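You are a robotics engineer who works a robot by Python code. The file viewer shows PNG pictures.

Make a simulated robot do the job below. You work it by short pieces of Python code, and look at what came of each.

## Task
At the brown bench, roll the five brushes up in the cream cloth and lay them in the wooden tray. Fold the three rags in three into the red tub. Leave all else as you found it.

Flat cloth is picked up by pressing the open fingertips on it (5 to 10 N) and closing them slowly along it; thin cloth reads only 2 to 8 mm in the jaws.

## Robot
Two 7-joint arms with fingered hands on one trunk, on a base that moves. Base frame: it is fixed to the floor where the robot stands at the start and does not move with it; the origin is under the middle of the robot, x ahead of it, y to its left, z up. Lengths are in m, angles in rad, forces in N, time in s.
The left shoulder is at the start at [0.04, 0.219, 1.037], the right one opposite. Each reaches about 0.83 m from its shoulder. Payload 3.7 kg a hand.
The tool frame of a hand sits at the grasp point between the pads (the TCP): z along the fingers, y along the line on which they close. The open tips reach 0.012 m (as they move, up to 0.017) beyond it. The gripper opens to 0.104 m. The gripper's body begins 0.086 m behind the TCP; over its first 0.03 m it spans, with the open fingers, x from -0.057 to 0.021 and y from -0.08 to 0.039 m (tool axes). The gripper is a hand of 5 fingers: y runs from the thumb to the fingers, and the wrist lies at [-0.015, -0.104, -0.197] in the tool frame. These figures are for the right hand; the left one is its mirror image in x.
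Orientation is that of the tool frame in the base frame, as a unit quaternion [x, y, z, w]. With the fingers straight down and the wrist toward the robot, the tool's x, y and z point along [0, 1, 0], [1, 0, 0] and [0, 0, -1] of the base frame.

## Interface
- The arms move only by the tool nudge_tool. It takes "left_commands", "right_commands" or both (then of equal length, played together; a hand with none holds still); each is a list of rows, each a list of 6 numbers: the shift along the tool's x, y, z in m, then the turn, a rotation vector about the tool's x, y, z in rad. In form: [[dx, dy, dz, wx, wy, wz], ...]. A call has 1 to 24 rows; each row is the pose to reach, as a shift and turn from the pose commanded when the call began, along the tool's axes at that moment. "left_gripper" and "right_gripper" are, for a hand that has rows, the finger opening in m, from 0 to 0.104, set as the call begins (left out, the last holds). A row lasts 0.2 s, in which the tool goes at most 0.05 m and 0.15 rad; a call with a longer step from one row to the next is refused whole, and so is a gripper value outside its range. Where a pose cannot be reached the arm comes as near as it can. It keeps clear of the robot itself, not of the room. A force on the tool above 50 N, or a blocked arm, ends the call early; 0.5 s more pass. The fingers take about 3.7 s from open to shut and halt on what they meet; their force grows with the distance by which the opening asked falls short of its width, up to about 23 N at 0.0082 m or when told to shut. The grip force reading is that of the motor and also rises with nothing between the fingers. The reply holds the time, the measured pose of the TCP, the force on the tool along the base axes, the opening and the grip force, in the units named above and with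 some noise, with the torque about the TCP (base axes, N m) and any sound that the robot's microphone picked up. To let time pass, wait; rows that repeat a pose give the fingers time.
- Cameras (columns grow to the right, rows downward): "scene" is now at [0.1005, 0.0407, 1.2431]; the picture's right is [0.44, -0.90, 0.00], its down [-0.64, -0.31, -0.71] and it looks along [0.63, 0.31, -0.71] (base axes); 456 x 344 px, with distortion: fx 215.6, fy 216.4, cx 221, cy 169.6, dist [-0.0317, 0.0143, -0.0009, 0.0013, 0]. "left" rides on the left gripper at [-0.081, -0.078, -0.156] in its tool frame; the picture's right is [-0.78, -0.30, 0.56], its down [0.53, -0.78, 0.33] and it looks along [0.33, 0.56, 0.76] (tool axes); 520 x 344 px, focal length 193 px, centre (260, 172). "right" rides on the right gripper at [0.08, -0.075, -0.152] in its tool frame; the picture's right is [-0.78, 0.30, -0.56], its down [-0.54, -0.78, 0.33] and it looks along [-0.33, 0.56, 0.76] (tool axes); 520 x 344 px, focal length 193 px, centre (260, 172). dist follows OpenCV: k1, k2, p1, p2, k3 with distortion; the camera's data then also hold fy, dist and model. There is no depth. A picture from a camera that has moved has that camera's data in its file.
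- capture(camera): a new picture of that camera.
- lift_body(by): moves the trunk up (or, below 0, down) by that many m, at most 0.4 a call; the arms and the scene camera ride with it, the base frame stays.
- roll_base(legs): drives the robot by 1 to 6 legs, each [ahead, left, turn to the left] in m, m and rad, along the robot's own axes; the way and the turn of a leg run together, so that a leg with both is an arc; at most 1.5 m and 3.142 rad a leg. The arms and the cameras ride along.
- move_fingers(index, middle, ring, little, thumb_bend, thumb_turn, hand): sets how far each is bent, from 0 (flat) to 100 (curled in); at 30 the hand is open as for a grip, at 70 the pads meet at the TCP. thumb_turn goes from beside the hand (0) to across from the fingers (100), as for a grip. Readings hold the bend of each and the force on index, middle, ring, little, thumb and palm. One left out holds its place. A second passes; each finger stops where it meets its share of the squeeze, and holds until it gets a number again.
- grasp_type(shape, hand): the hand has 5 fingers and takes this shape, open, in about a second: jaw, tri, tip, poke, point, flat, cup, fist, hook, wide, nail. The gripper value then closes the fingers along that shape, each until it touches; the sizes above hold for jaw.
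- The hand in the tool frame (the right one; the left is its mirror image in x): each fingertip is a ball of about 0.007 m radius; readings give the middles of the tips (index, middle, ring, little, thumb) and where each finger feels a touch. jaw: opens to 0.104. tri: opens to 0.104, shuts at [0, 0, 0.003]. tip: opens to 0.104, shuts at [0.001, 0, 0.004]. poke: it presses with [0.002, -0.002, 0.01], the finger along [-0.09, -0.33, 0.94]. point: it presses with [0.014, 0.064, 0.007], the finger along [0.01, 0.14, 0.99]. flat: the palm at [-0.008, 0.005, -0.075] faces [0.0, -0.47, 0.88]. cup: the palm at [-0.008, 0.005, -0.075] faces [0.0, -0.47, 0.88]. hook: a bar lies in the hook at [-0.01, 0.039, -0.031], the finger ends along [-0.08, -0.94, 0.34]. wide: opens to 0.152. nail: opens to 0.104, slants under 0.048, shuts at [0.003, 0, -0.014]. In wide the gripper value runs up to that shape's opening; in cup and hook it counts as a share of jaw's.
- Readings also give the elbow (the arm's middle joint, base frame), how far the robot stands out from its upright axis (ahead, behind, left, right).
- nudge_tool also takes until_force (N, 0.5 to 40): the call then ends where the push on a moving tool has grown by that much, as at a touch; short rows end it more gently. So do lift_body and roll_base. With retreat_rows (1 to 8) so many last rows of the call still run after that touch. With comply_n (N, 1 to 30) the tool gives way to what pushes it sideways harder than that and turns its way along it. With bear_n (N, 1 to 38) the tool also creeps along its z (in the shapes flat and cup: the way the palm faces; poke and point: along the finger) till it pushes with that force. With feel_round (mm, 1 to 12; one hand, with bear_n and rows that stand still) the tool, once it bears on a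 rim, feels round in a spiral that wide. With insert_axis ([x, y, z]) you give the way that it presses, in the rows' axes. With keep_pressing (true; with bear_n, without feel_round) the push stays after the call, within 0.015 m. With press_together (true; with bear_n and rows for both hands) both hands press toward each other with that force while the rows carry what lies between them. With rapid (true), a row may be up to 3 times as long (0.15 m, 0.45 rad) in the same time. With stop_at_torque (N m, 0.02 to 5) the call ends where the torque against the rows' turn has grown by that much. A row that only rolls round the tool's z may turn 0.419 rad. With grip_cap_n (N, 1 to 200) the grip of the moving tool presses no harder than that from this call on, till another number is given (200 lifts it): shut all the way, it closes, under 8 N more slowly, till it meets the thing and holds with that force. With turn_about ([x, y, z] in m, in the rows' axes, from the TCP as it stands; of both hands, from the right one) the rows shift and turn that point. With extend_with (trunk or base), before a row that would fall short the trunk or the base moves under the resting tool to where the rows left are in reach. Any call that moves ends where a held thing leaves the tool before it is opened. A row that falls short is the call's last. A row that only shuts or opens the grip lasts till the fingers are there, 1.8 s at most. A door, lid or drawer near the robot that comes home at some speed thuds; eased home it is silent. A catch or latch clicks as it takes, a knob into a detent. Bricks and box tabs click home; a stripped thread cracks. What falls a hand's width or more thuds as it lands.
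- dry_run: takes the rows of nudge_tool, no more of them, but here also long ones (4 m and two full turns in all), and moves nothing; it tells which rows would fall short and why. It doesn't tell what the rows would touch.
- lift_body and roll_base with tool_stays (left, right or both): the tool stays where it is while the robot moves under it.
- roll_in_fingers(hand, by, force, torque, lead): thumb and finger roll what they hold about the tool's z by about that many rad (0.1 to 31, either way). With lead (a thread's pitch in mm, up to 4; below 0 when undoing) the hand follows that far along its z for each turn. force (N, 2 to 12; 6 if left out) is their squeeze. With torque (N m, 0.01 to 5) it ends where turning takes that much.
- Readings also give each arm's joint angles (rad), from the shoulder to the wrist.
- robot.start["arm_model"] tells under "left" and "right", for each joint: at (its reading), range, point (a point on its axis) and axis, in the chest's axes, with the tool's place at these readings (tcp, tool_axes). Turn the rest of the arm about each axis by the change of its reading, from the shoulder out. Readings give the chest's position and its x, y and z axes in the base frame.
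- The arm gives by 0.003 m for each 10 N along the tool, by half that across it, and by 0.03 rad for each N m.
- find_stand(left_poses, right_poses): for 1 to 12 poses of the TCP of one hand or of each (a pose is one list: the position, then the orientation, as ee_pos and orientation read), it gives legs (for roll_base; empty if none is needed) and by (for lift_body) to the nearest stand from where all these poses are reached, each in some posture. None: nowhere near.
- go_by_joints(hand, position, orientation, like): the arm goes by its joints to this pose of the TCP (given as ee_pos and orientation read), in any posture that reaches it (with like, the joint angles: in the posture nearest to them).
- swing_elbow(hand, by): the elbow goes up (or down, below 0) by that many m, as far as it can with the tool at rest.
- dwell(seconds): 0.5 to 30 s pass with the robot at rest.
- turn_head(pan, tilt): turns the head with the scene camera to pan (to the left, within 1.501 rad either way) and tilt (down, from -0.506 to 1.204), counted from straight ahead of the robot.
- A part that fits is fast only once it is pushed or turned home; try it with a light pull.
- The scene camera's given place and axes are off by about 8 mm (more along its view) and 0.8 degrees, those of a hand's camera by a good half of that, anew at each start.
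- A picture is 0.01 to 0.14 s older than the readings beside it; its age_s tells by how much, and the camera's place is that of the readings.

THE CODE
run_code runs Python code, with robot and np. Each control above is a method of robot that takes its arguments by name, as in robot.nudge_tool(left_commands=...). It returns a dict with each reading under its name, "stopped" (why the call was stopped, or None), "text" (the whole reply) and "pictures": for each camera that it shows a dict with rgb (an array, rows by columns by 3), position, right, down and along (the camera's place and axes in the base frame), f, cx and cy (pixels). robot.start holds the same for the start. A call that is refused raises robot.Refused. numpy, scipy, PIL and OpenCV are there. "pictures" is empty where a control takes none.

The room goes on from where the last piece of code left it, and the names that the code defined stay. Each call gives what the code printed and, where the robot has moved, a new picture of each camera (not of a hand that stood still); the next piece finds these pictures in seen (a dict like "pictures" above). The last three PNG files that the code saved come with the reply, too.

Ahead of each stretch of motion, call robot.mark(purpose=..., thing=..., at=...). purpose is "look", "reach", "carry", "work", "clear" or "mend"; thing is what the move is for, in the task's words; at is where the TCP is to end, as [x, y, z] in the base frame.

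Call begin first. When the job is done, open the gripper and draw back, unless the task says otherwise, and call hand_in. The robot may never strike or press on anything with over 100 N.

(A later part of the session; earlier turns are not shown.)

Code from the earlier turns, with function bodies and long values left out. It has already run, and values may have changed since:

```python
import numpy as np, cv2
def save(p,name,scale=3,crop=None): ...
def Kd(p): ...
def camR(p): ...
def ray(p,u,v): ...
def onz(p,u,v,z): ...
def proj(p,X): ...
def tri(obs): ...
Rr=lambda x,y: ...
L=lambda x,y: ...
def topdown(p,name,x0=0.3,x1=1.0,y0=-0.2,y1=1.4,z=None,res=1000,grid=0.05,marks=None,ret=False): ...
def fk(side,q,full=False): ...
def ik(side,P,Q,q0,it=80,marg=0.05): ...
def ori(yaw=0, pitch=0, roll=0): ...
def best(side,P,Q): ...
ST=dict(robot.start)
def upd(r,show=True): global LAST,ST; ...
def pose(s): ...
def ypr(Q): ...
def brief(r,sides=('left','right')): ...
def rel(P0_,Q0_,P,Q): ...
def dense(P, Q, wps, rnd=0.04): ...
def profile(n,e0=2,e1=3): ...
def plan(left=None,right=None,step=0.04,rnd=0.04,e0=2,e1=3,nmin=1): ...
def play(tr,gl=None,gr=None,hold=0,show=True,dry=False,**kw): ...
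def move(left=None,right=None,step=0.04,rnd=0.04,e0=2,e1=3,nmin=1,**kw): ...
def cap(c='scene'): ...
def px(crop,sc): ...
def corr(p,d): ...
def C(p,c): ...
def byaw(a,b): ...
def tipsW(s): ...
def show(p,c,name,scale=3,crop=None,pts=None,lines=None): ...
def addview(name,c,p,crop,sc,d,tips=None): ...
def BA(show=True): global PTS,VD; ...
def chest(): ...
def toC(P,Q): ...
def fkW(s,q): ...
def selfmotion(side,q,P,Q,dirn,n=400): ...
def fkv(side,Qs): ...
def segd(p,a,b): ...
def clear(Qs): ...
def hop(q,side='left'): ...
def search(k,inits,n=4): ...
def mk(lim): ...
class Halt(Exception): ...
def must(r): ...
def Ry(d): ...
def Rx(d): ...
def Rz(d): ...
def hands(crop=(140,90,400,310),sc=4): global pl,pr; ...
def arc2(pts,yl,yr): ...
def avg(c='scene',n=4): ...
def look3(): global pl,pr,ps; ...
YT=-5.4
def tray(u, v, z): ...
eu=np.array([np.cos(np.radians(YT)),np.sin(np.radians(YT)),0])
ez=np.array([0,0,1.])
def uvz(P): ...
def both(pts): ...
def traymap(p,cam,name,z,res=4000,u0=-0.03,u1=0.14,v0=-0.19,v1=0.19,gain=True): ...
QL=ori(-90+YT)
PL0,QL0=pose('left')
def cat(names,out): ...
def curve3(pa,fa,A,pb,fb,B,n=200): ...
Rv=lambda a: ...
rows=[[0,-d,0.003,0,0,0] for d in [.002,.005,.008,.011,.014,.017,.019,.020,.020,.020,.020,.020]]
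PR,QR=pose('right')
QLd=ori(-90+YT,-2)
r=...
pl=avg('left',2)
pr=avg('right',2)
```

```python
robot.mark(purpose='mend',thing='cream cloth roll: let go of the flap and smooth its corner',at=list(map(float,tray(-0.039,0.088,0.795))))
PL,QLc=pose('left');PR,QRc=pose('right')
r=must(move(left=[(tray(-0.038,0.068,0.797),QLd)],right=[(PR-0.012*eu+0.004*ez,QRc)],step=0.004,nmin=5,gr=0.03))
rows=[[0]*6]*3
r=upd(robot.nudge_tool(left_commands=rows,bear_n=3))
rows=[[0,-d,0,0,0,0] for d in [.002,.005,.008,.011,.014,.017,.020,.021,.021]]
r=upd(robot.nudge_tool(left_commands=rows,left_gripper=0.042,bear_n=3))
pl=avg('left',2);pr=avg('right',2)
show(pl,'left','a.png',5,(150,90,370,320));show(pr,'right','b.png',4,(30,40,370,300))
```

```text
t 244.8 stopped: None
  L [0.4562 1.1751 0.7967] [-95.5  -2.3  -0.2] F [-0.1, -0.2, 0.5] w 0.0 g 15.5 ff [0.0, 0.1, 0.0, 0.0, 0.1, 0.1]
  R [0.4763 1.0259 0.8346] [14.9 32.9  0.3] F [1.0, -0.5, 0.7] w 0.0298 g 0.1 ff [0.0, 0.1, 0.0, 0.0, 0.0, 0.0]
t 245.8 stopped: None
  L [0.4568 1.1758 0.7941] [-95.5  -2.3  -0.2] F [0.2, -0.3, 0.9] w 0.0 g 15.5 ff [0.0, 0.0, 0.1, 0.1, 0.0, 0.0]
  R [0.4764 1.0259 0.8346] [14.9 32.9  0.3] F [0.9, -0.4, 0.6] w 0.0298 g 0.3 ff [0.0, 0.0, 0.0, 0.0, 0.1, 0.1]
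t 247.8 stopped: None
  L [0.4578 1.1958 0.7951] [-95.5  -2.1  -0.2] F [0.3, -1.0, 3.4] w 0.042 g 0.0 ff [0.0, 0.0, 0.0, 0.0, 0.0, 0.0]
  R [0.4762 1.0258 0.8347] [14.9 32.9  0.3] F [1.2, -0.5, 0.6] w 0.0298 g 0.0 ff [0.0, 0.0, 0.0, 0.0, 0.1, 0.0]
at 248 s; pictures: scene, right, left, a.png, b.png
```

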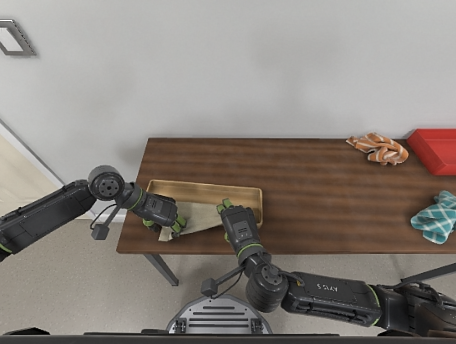

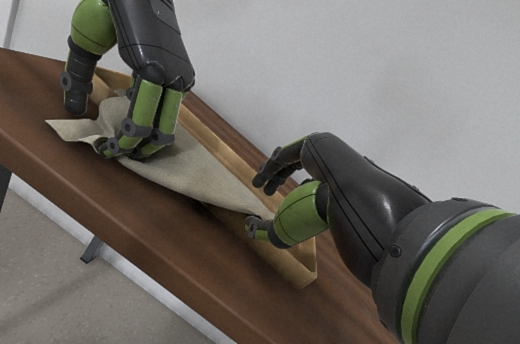

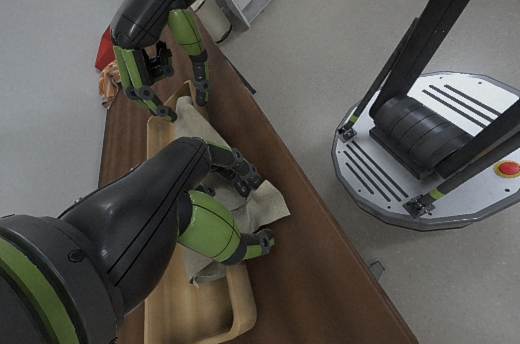

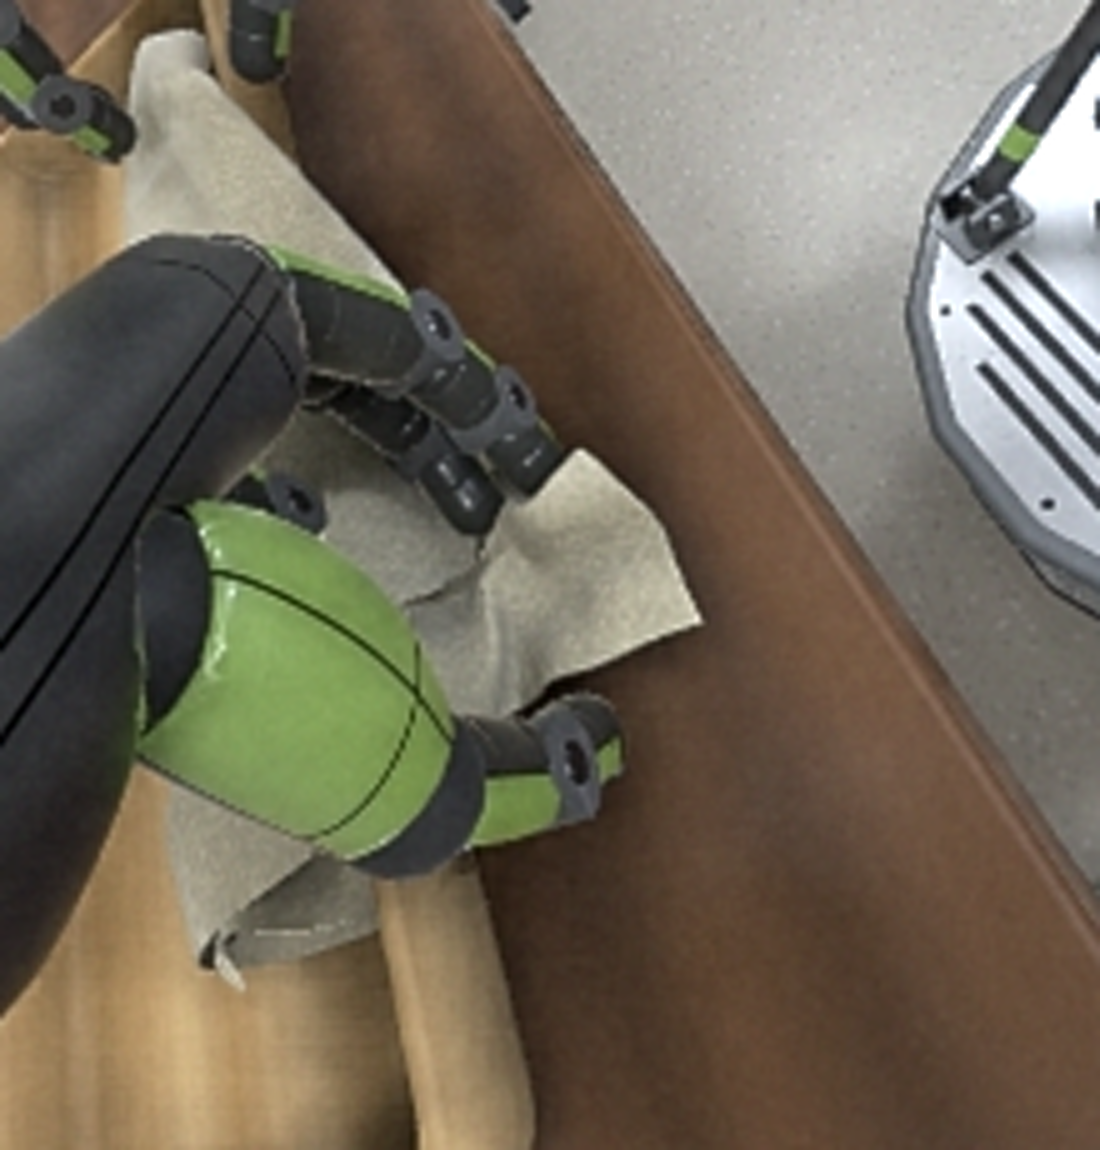

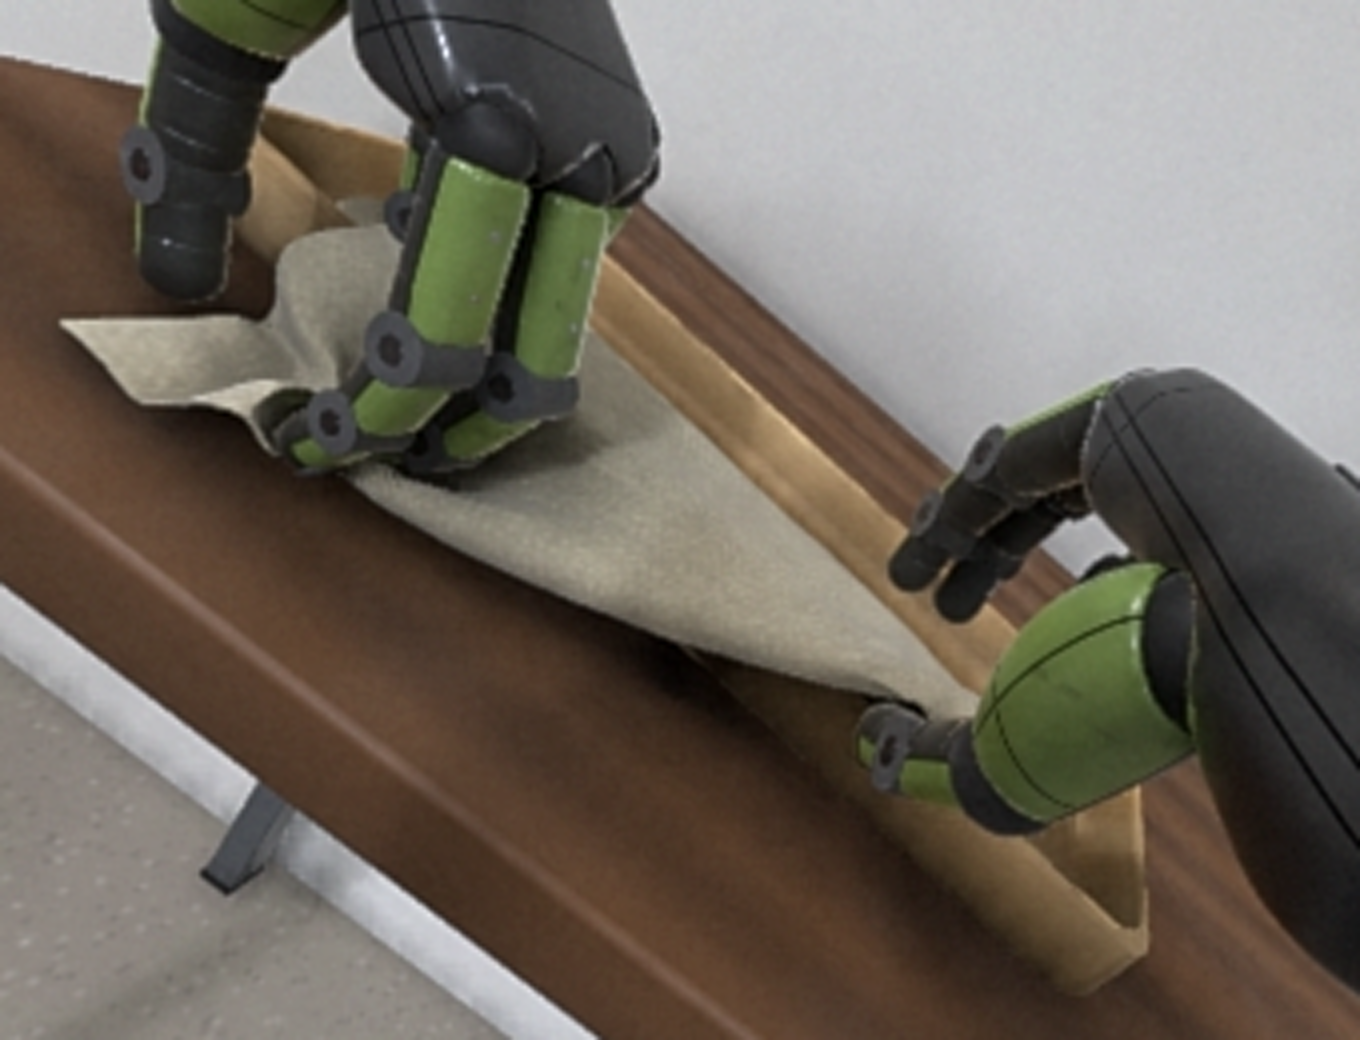

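```python
def flatpose(side,tipP,yaw):
    # TCP pose for the flat hand with the middle fingertip's pad at tipP (base), palm down
    Q=ori(yaw,28);sx=-0.011 if side=='right' else 0.011
    t=np.array([sx,0.005,-0.075])+0.115*np.array([0,0.883,0.469])
    return np.array(tipP)-Q@t,Q
for side,yaws in (('right',(0,15,30,45)),('left',(0,-15,-30,-45))):
    for yw in yaws:
        sg=1 if side=='right' else -1
        v=0.02
        ps_=[flatpose(side,tray(0.035,v,0.86),YT+yw),flatpose(side,tray(0.035,v,0.818),YT+yw),flatpose(side,tray(0.10,v,0.818),YT+yw),flatpose(side,tray(0.165,v,0.818),YT+yw)]
        rr=robot.dry_run(**{side+'_commands':[rel(*pose(side),*p) for p in ps_]})
        print(side,yw,ps_[1][0].round(3),rr['text'].split('\n')[0][:260])
```

```text
right 0 [0.442 1.139 0.749] every row is in reach
right 15 [0.44  1.117 0.749] every row is in reach
right 30 [0.444 1.096 0.749] every row is in reach
right 45 [0.453 1.075 0.749] every row is in reach
left 0 [0.44  1.118 0.749] every row is in reach
left -15 [0.442 1.14  0.749] every row is in reach
left -30 [0.45  1.16  0.749] every row is in reach
left -45 [0.463 1.178 0.749] every row is in reach
at 248 s; pictures: scene
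```

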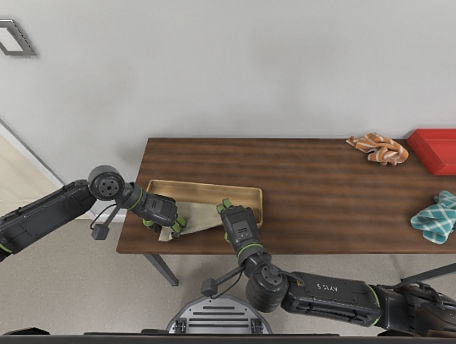

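```python
robot.mark(purpose='clear',thing='cream cloth roll',at=list(map(float,tray(0.0,0.17,0.89))))
PL,QLc=pose('left');PR,QRc=pose('right')
Pf,Qf=flatpose('right',tray(0.036,0.015,0.818),YT+12)
print(Pf)
r=must(move(left=[(PL+0.045*ez,QLc),(tray(0.0,0.19,0.89),QL)],right=[(PR-0.025*eu+0.02*ez,QRc),(Pf+[0,-0.03,0.115],Qf)],step=0.03,rnd=0.025))
pl=avg('left',3);pr=avg('right',3)
show(pl,'left','a.png',5,(150,60,370,280));show(pr,'right','b.png',4,(30,60,370,320));traymap(avg('scene',4),'scene','c.png',0.81,3400,u0=-0.09);
```

```text
[0.4404 1.1168 0.7494]
t 249.8 stopped: None
  L [0.5057 1.2941 0.8884] [-95.4  -0.5  -0.1] F [0.0, 0.0, 0.1] w 0.0422 g 0.0 ff [0.0, 0.1, 0.0, 0.0, 0.0, 0.1]
  R [0.4411 1.0875 0.8646] [ 6.5 28.  -0.1] F [0.8, -0.8, 0.3] w 0.0298 g 0.1 ff [0.0, 0.0, 0.0, 0.1, 0.1, 0.0]
at 250 s; pictures: scene, right, left, a.png, b.png, c.png
```

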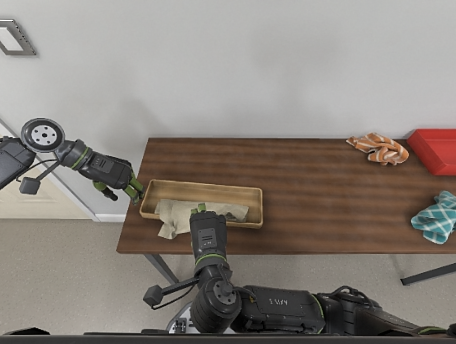

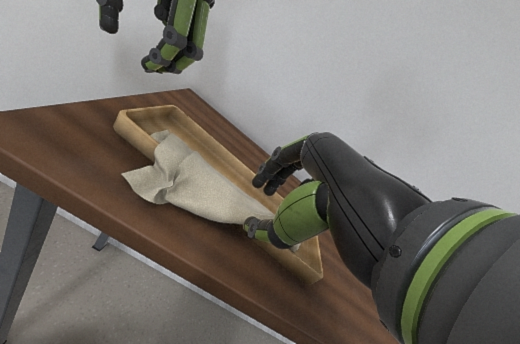

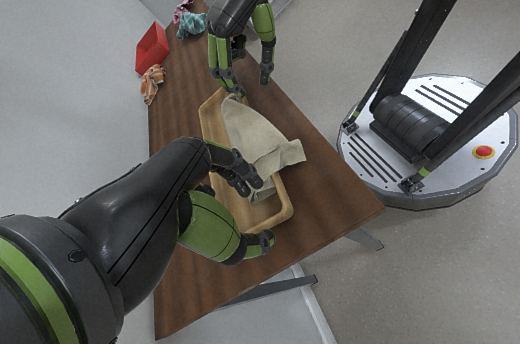

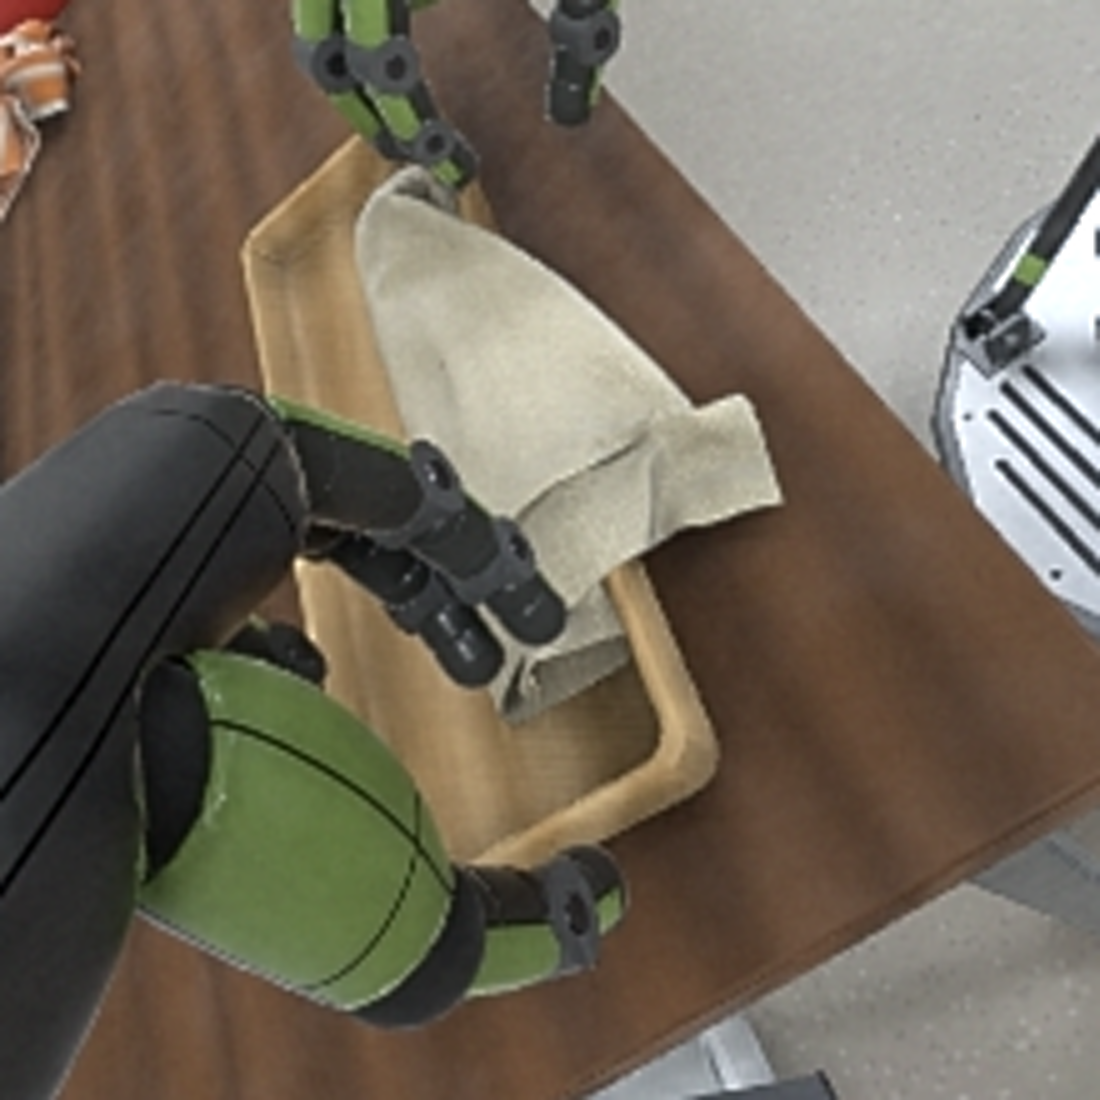

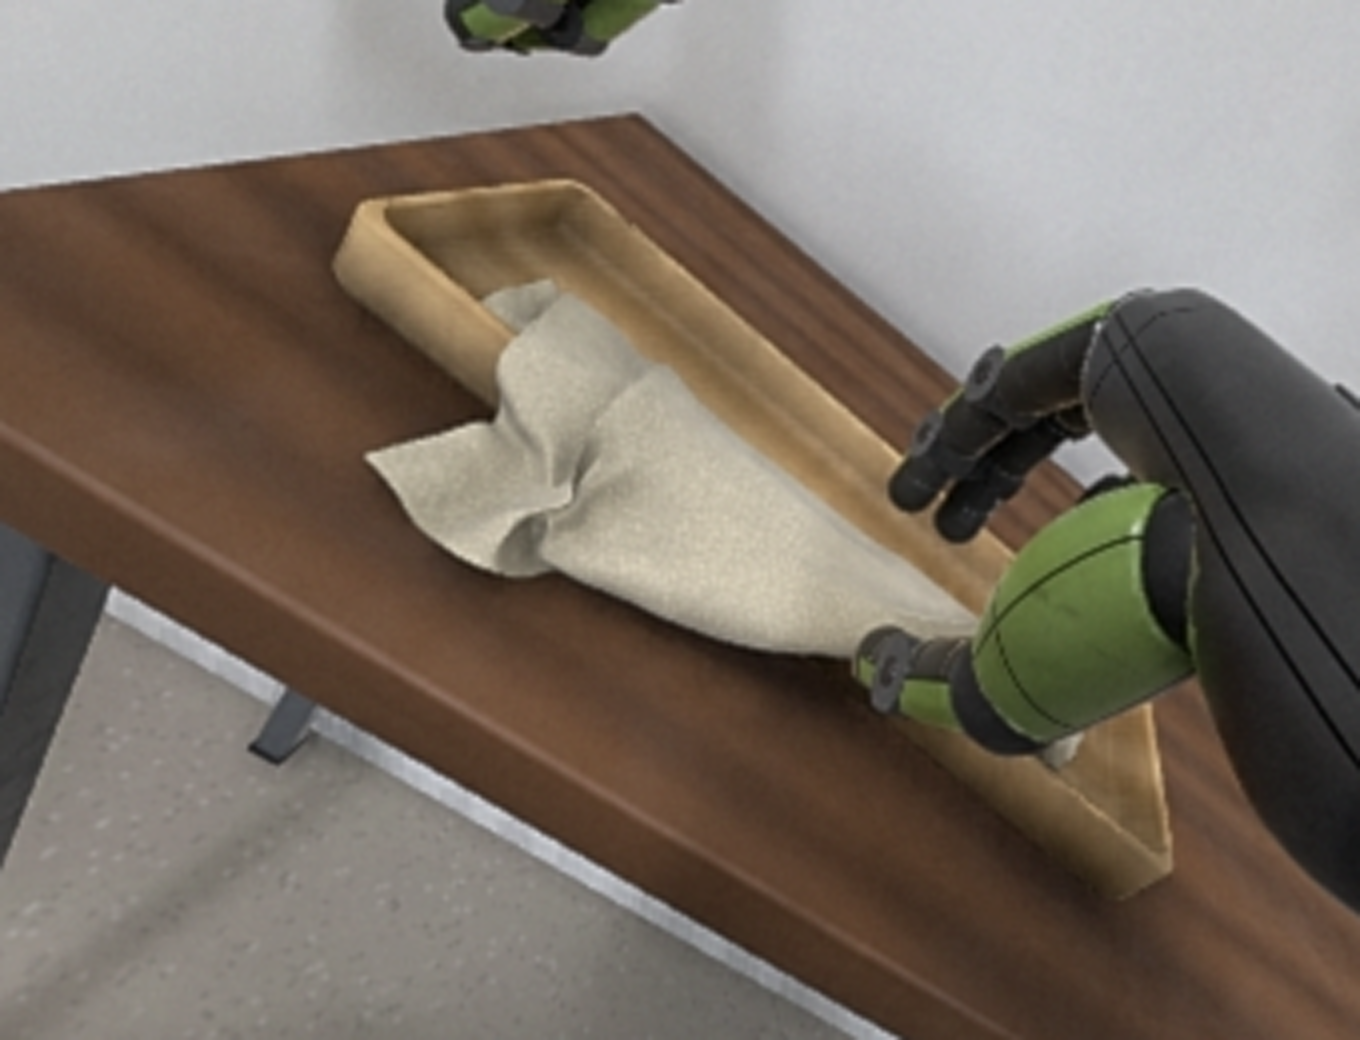

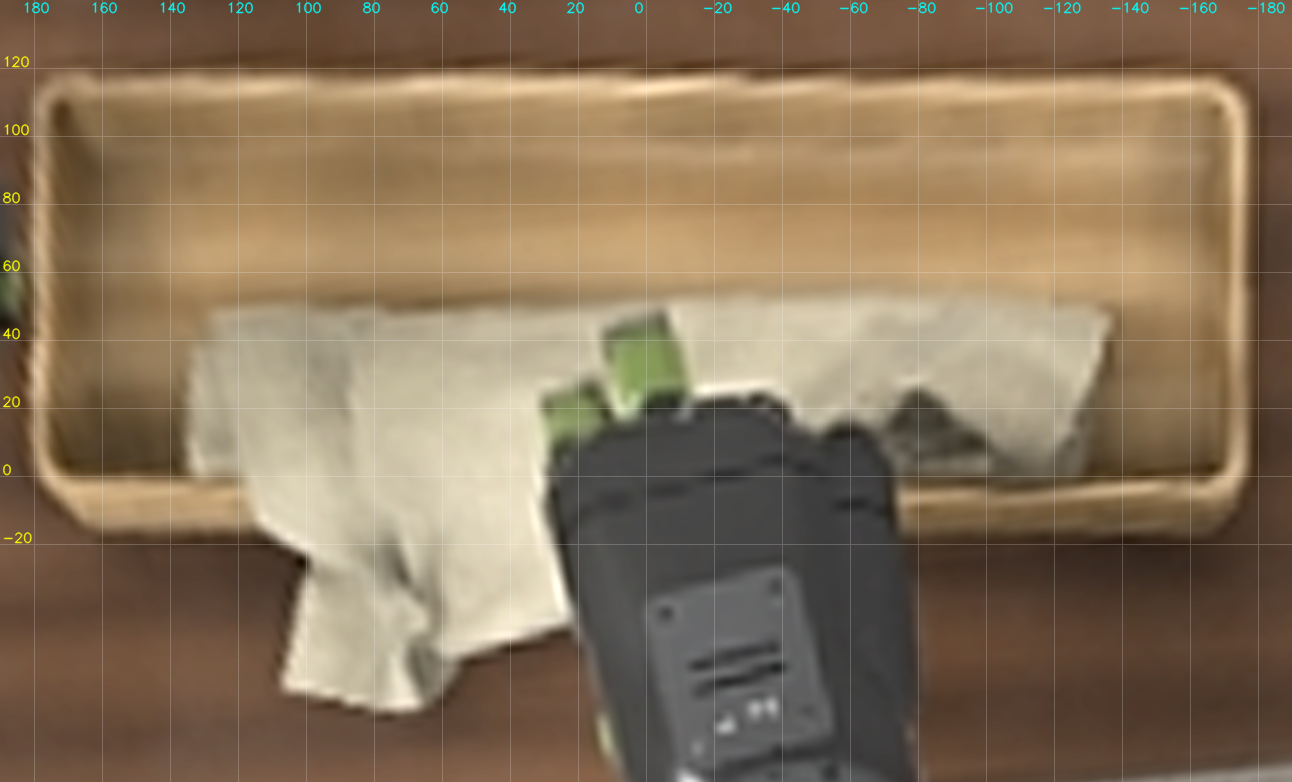

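```python
robot.mark(purpose='mend',thing='cream cloth roll: flat hand onto it to roll the tail on',at=list(map(float,Pf)))
r=upd(robot.grasp_type(shape='flat',hand='right'))
print(r['right_fingertips'],r['right_bend'])
print(np.array([uvz(p) for p in tipsW('right')]).round(4), uvz(pose('right')[0]))
pl=avg('left',2);pr=avg('right',2)
show(pl,'left','a.png',4,(130,0,390,230));show(pr,'right','b.png',3,(30,60,480,320))
```

```text
t 250.7 stopped: None
  L [0.5055 1.294  0.8882] [-95.5  -0.5  -0.1] F [0.1, -0.1, 0.1] w 0.0422 g 0.1 ff [0.0, 0.1, 0.0, 0.0, 0.0, 0.1]
  R [0.4412 1.0876 0.8647] [ 6.5 28.  -0.1] F [0.6, -0.7, 0.6] w 0.096 g 0.1 ff [0.0, 0.1, 0.0, 0.0, 0.0, 0.0]
[[0.0113, 0.0936, -0.0224], [-0.01, 0.1004, -0.0127], [-0.0325, 0.0918, -0.0177], [-0.0563, 0.0658, -0.0279], [0.0448, 0.0558, -0.047]] [3.0, 5.0, 6.0, 15.0, 33.0, 9.0]
[[ 0.0231  0.0053  0.9284]
 [ 0.0379 -0.0134  0.9231]
 [ 0.0328 -0.0374  0.9235]
 [ 0.0105 -0.0664  0.9204]
 [-0.0277  0.0288  0.9323]] [-0.045  -0.0207  0.8647]
at 251 s; pictures: scene, right, a.png, b.png
```

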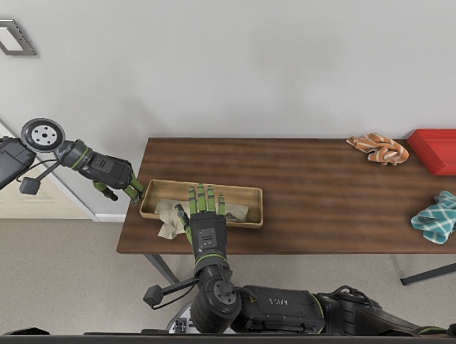

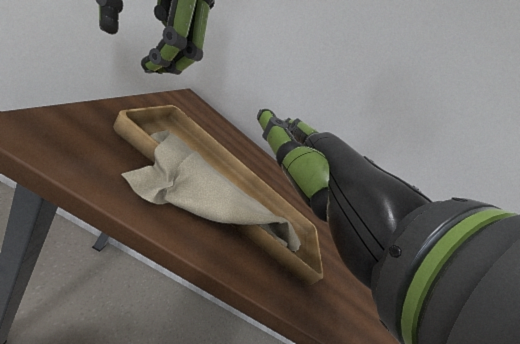

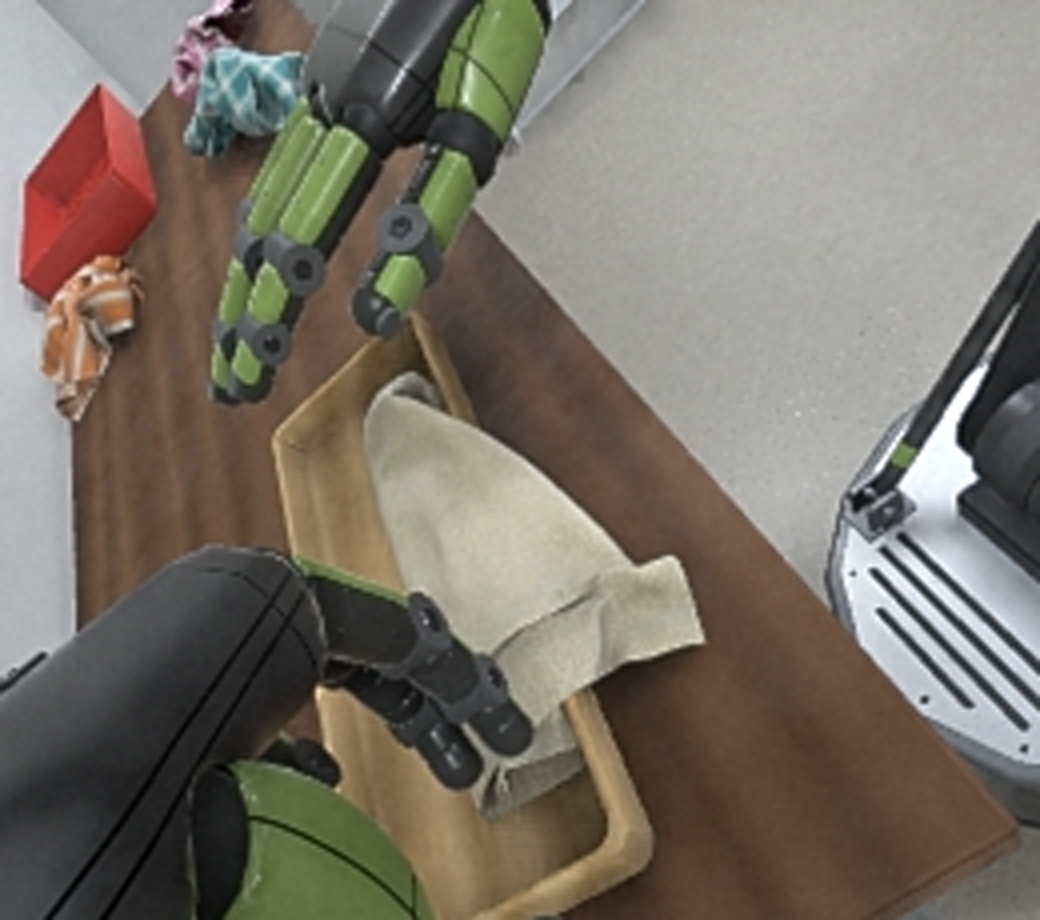

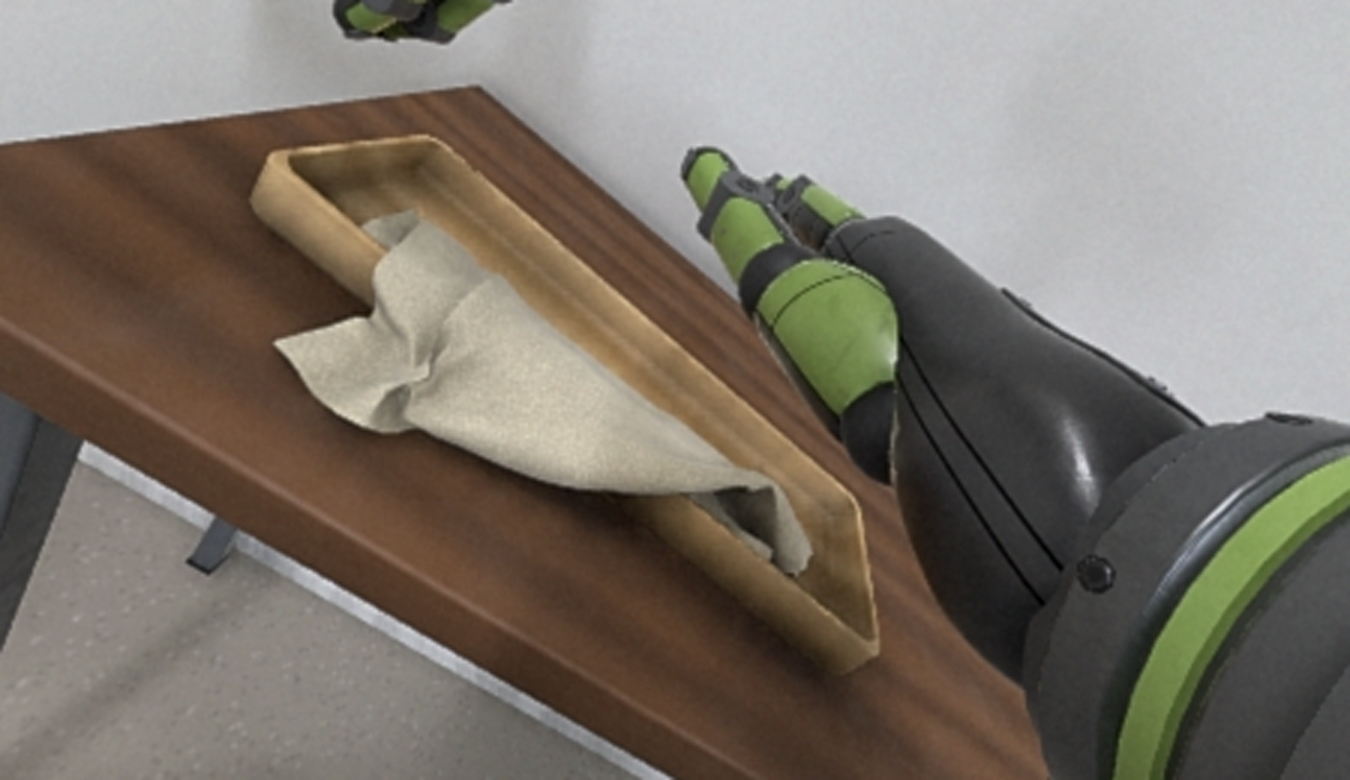

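```python
tm=np.array([-0.010,0.1004,-0.0127])
def fpose(u,v,z,pitch,yaw=YT+3):
    Q=ori(yaw,pitch);return tray(u,v,z)-Q@tm,Q
r=must(move(right=[fpose(0.040,0.008,0.832,25)],step=0.025,e1=4))
r=upd(robot.nudge_tool(right_commands=[[0]*6]*6,bear_n=2.5))
print(r.get('right_mean force'),r.get('right_touch'))
print(np.array([uvz(p) for p in tipsW('right')]).round(4))
pl=avg('left',2);pr=avg('right',2)
show(pl,'left','a.png',5,(170,50,370,230));show(pr,'right','b.png',4,(80,40,400,260))
```

```text
t 252.4 stopped: None
  R [0.4433 1.1217 0.7777] [-2.5 25.1 -0.2] F [0.6, -0.7, 1.2] w 0.0 g 0.0 ff [0.1, 0.0, 0.0, 0.0, 0.0, 0.0]
t 253.7 stopped: None
  L [0.5055 1.294  0.8882] [-95.5  -0.5  -0.1] F [0.0, 0.0, 0.1] w 0.0422 g 0.0 ff [0.0, 0.0, 0.0, 0.0, 0.1, 0.0]
  R [0.443  1.1212 0.7762] [-2.5 25.1 -0.2] F [0.9, -0.6, 0.8] w 0.0 g 0.0 ff [0.0, 0.1, 0.0, 0.0, 0.0, 0.0]
[0.85, -0.55, 0.91] None
[[ 0.0299  0.0285  0.8386]
 [ 0.0418  0.0075  0.8388]
 [ 0.0336 -0.0155  0.839 ]
 [ 0.0097 -0.0389  0.8416]
 [-0.017   0.0553  0.8428]]
at 254 s; pictures: scene, right, a.png, b.png
```

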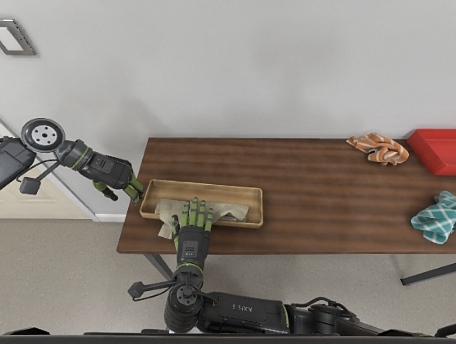

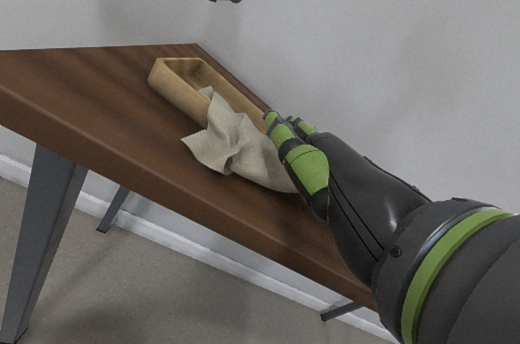

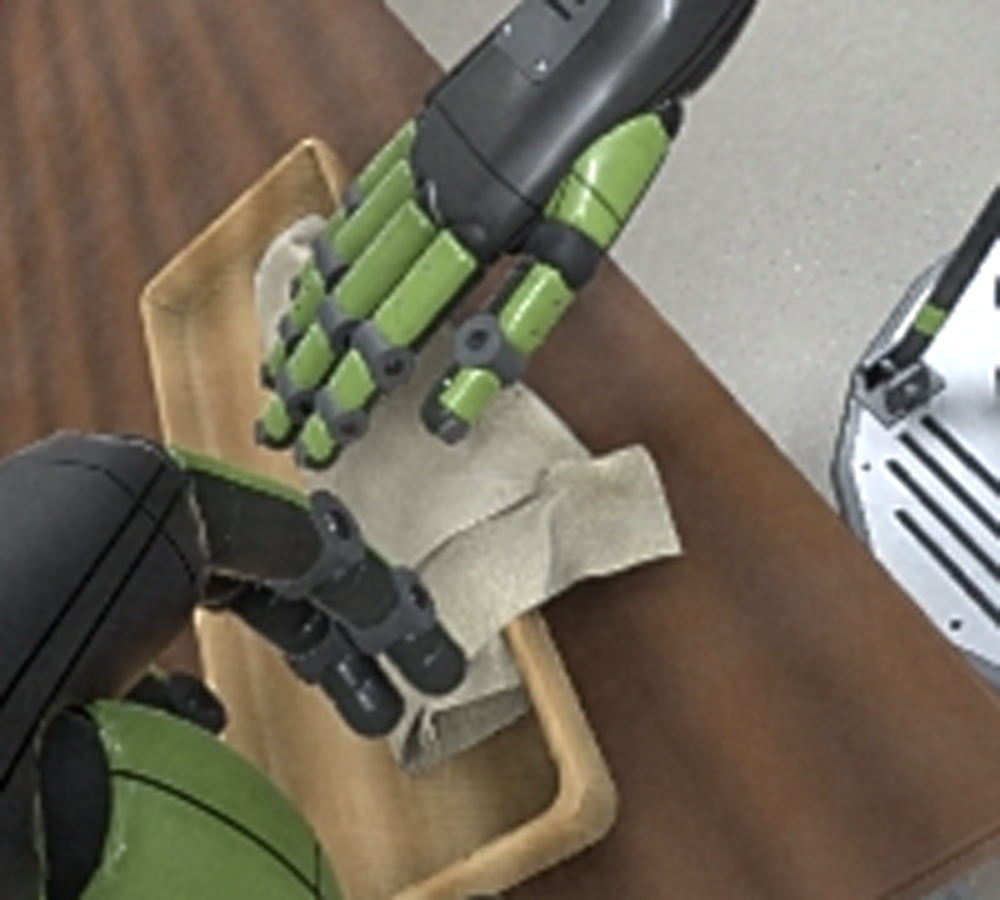

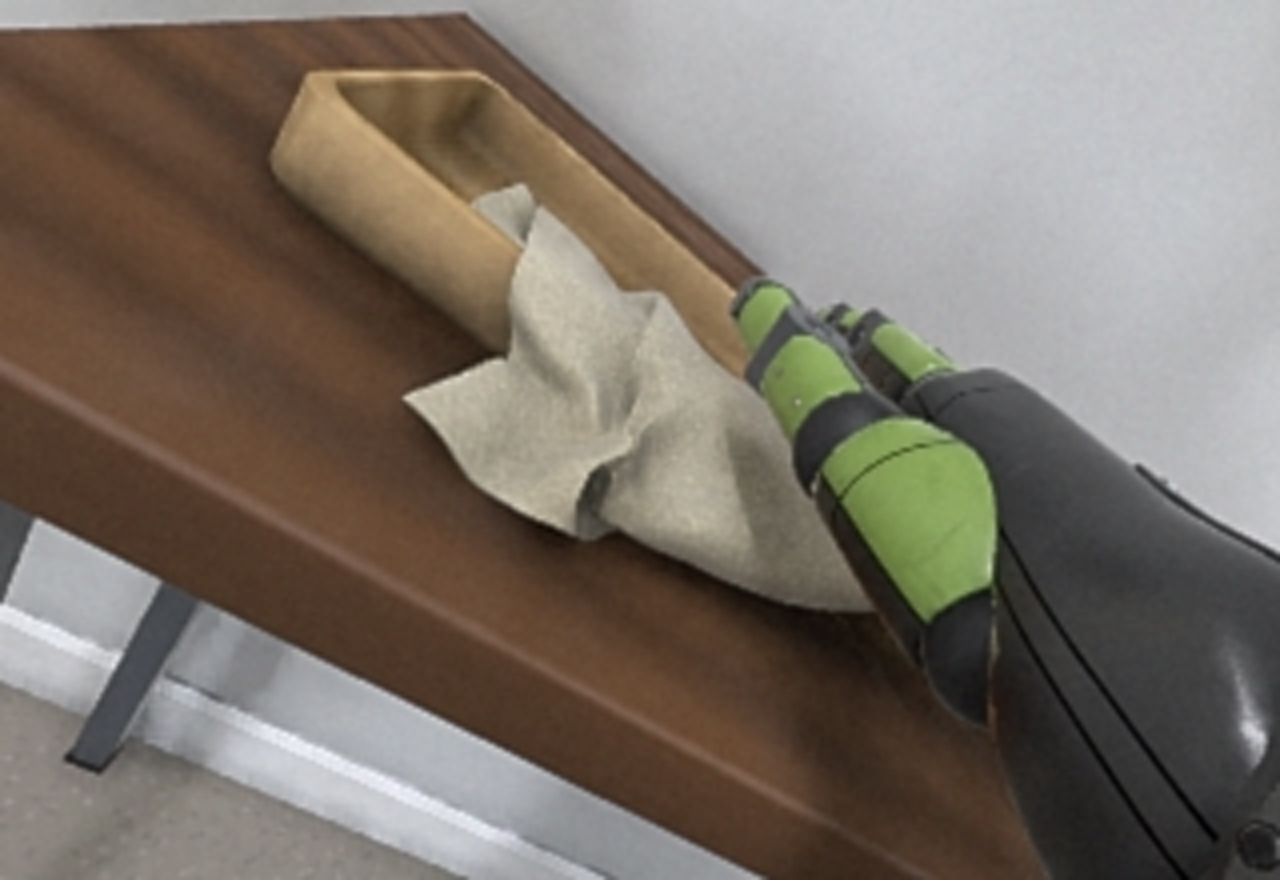

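```python
PR,QRc=pose('right')
r=move(right=[(PR-0.028*ez,QRc)],step=0.004,e0=1,e1=1,until_force=2.0)
print(r.get('right_touch'))
print(np.array([uvz(p) for p in tipsW('right')]).round(4))
pl=avg('left',2);pr=avg('right',2)
show(pl,'left','a.png',5,(170,50,370,230));show(pr,'right','b.png',4,(80,40,400,260))
```

```text
t 256.0 stopped: stopped in row 8 (right hand): the force on the tool changed by as much as was asked; the commanded pose now lies on the row's line, as far along as the tool got
  R [0.4427 1.1209 0.7525] [-2.5 25.6 -0.2] F [1.1, -0.3, 2.3] w 0.0 g 0.1 ff [0.2, 0.0, 0.0, 0.0, 0.0, 0.0]
None
[[ 0.0292  0.0287  0.8174]
 [ 0.041   0.0073  0.8158]
 [ 0.0324 -0.0163  0.817 ]
 [ 0.009  -0.0391  0.8184]
 [-0.0179  0.055   0.8194]]
at 257 s; pictures: scene, right, a.png, b.png
```

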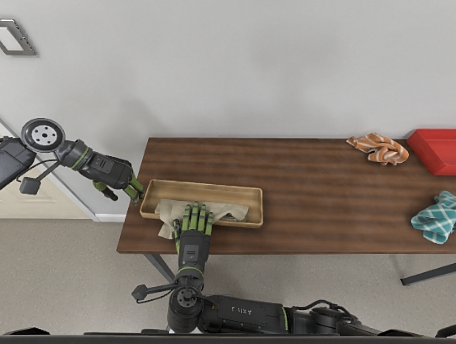

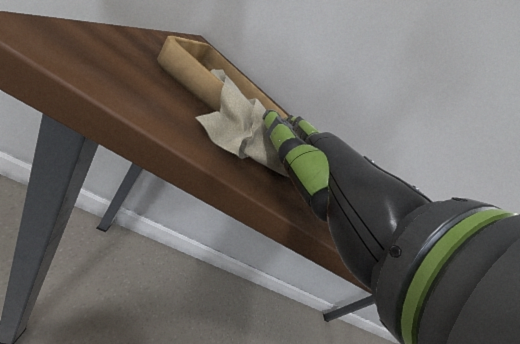

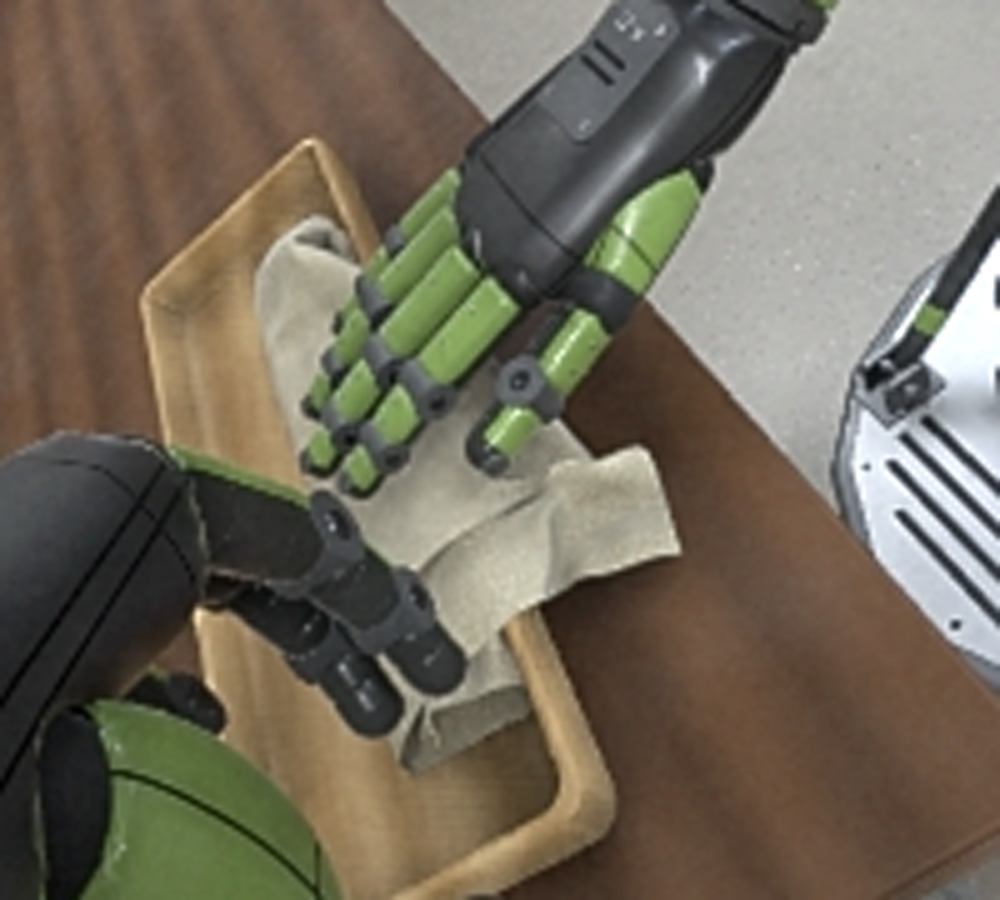

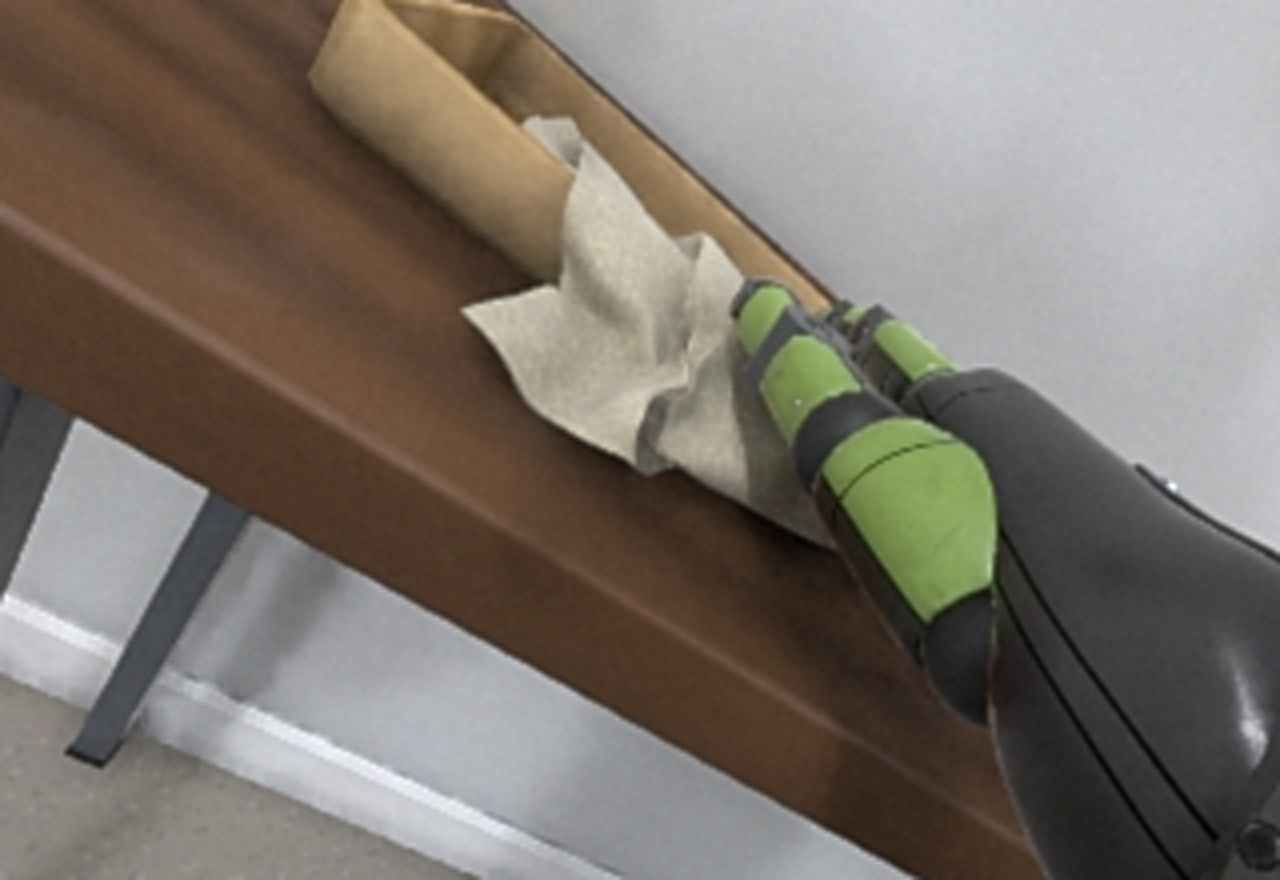

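```python
tm=np.array(ST['right_fingertips'][1]);print(ST['right_fingertips'])
robot.mark(purpose='mend',thing='cream cloth roll: roll it forward to wind the tail on',at=list(map(float,fpose(0.087,0.008,0.814,12)[0])))
r=move(right=[fpose(0.036,0.008,0.826,20),fpose(0.027,0.008,0.824,12),fpose(0.027,0.008,0.816,12)],step=0.012,rnd=0.006,e0=1,e1=2)
r=upd(robot.nudge_tool(right_commands=[[0]*6]*5,bear_n=3.5))
print(np.array([uvz(p) for p in tipsW('right')]).round(4),r.get('right_mean force'))
pl=avg('left',2)
show(pl,'left','a.png',5,(170,50,370,230))
```

```text
[[0.012, 0.0972, -0.0255], [-0.01, 0.1061, -0.0194], [-0.0331, 0.0977, -0.0246], [-0.0547, 0.0761, -0.0364], [0.0407, 0.0568, -0.0471]]
t 259.3 stopped: None
  R [0.417  1.1236 0.7744] [-2.1 11.5  0.1] F [1.4, -0.4, 1.8] w 0.096 g 0.0 ff [0.0, 0.1, 0.0, 0.1, 0.0, 0.0]
t 260.7 stopped: None
  L [0.5054 1.294  0.8882] [-95.5  -0.5  -0.1] F [0.1, 0.0, 0.1] w 0.0422 g 0.1 ff [0.0, 0.1, 0.0, 0.0, 0.0, 0.0]
  R [0.4163 1.124  0.7735] [-2.2 11.6 -0. ] F [1.6, -0.5, 2.8] w 0.096 g 0.0 ff [0.0, 0.1, 0.1, 0.0, 0.1, 0.0]
[[ 0.015   0.0303  0.8172]
 [ 0.0278  0.0079  0.8144]
 [ 0.0192 -0.0148  0.8173]
 [-0.0031 -0.0377  0.8245]
 [-0.0294  0.0564  0.8311]] [1.33, -0.5, 2.13]
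at 261 s; pictures: scene, right, a.png
```

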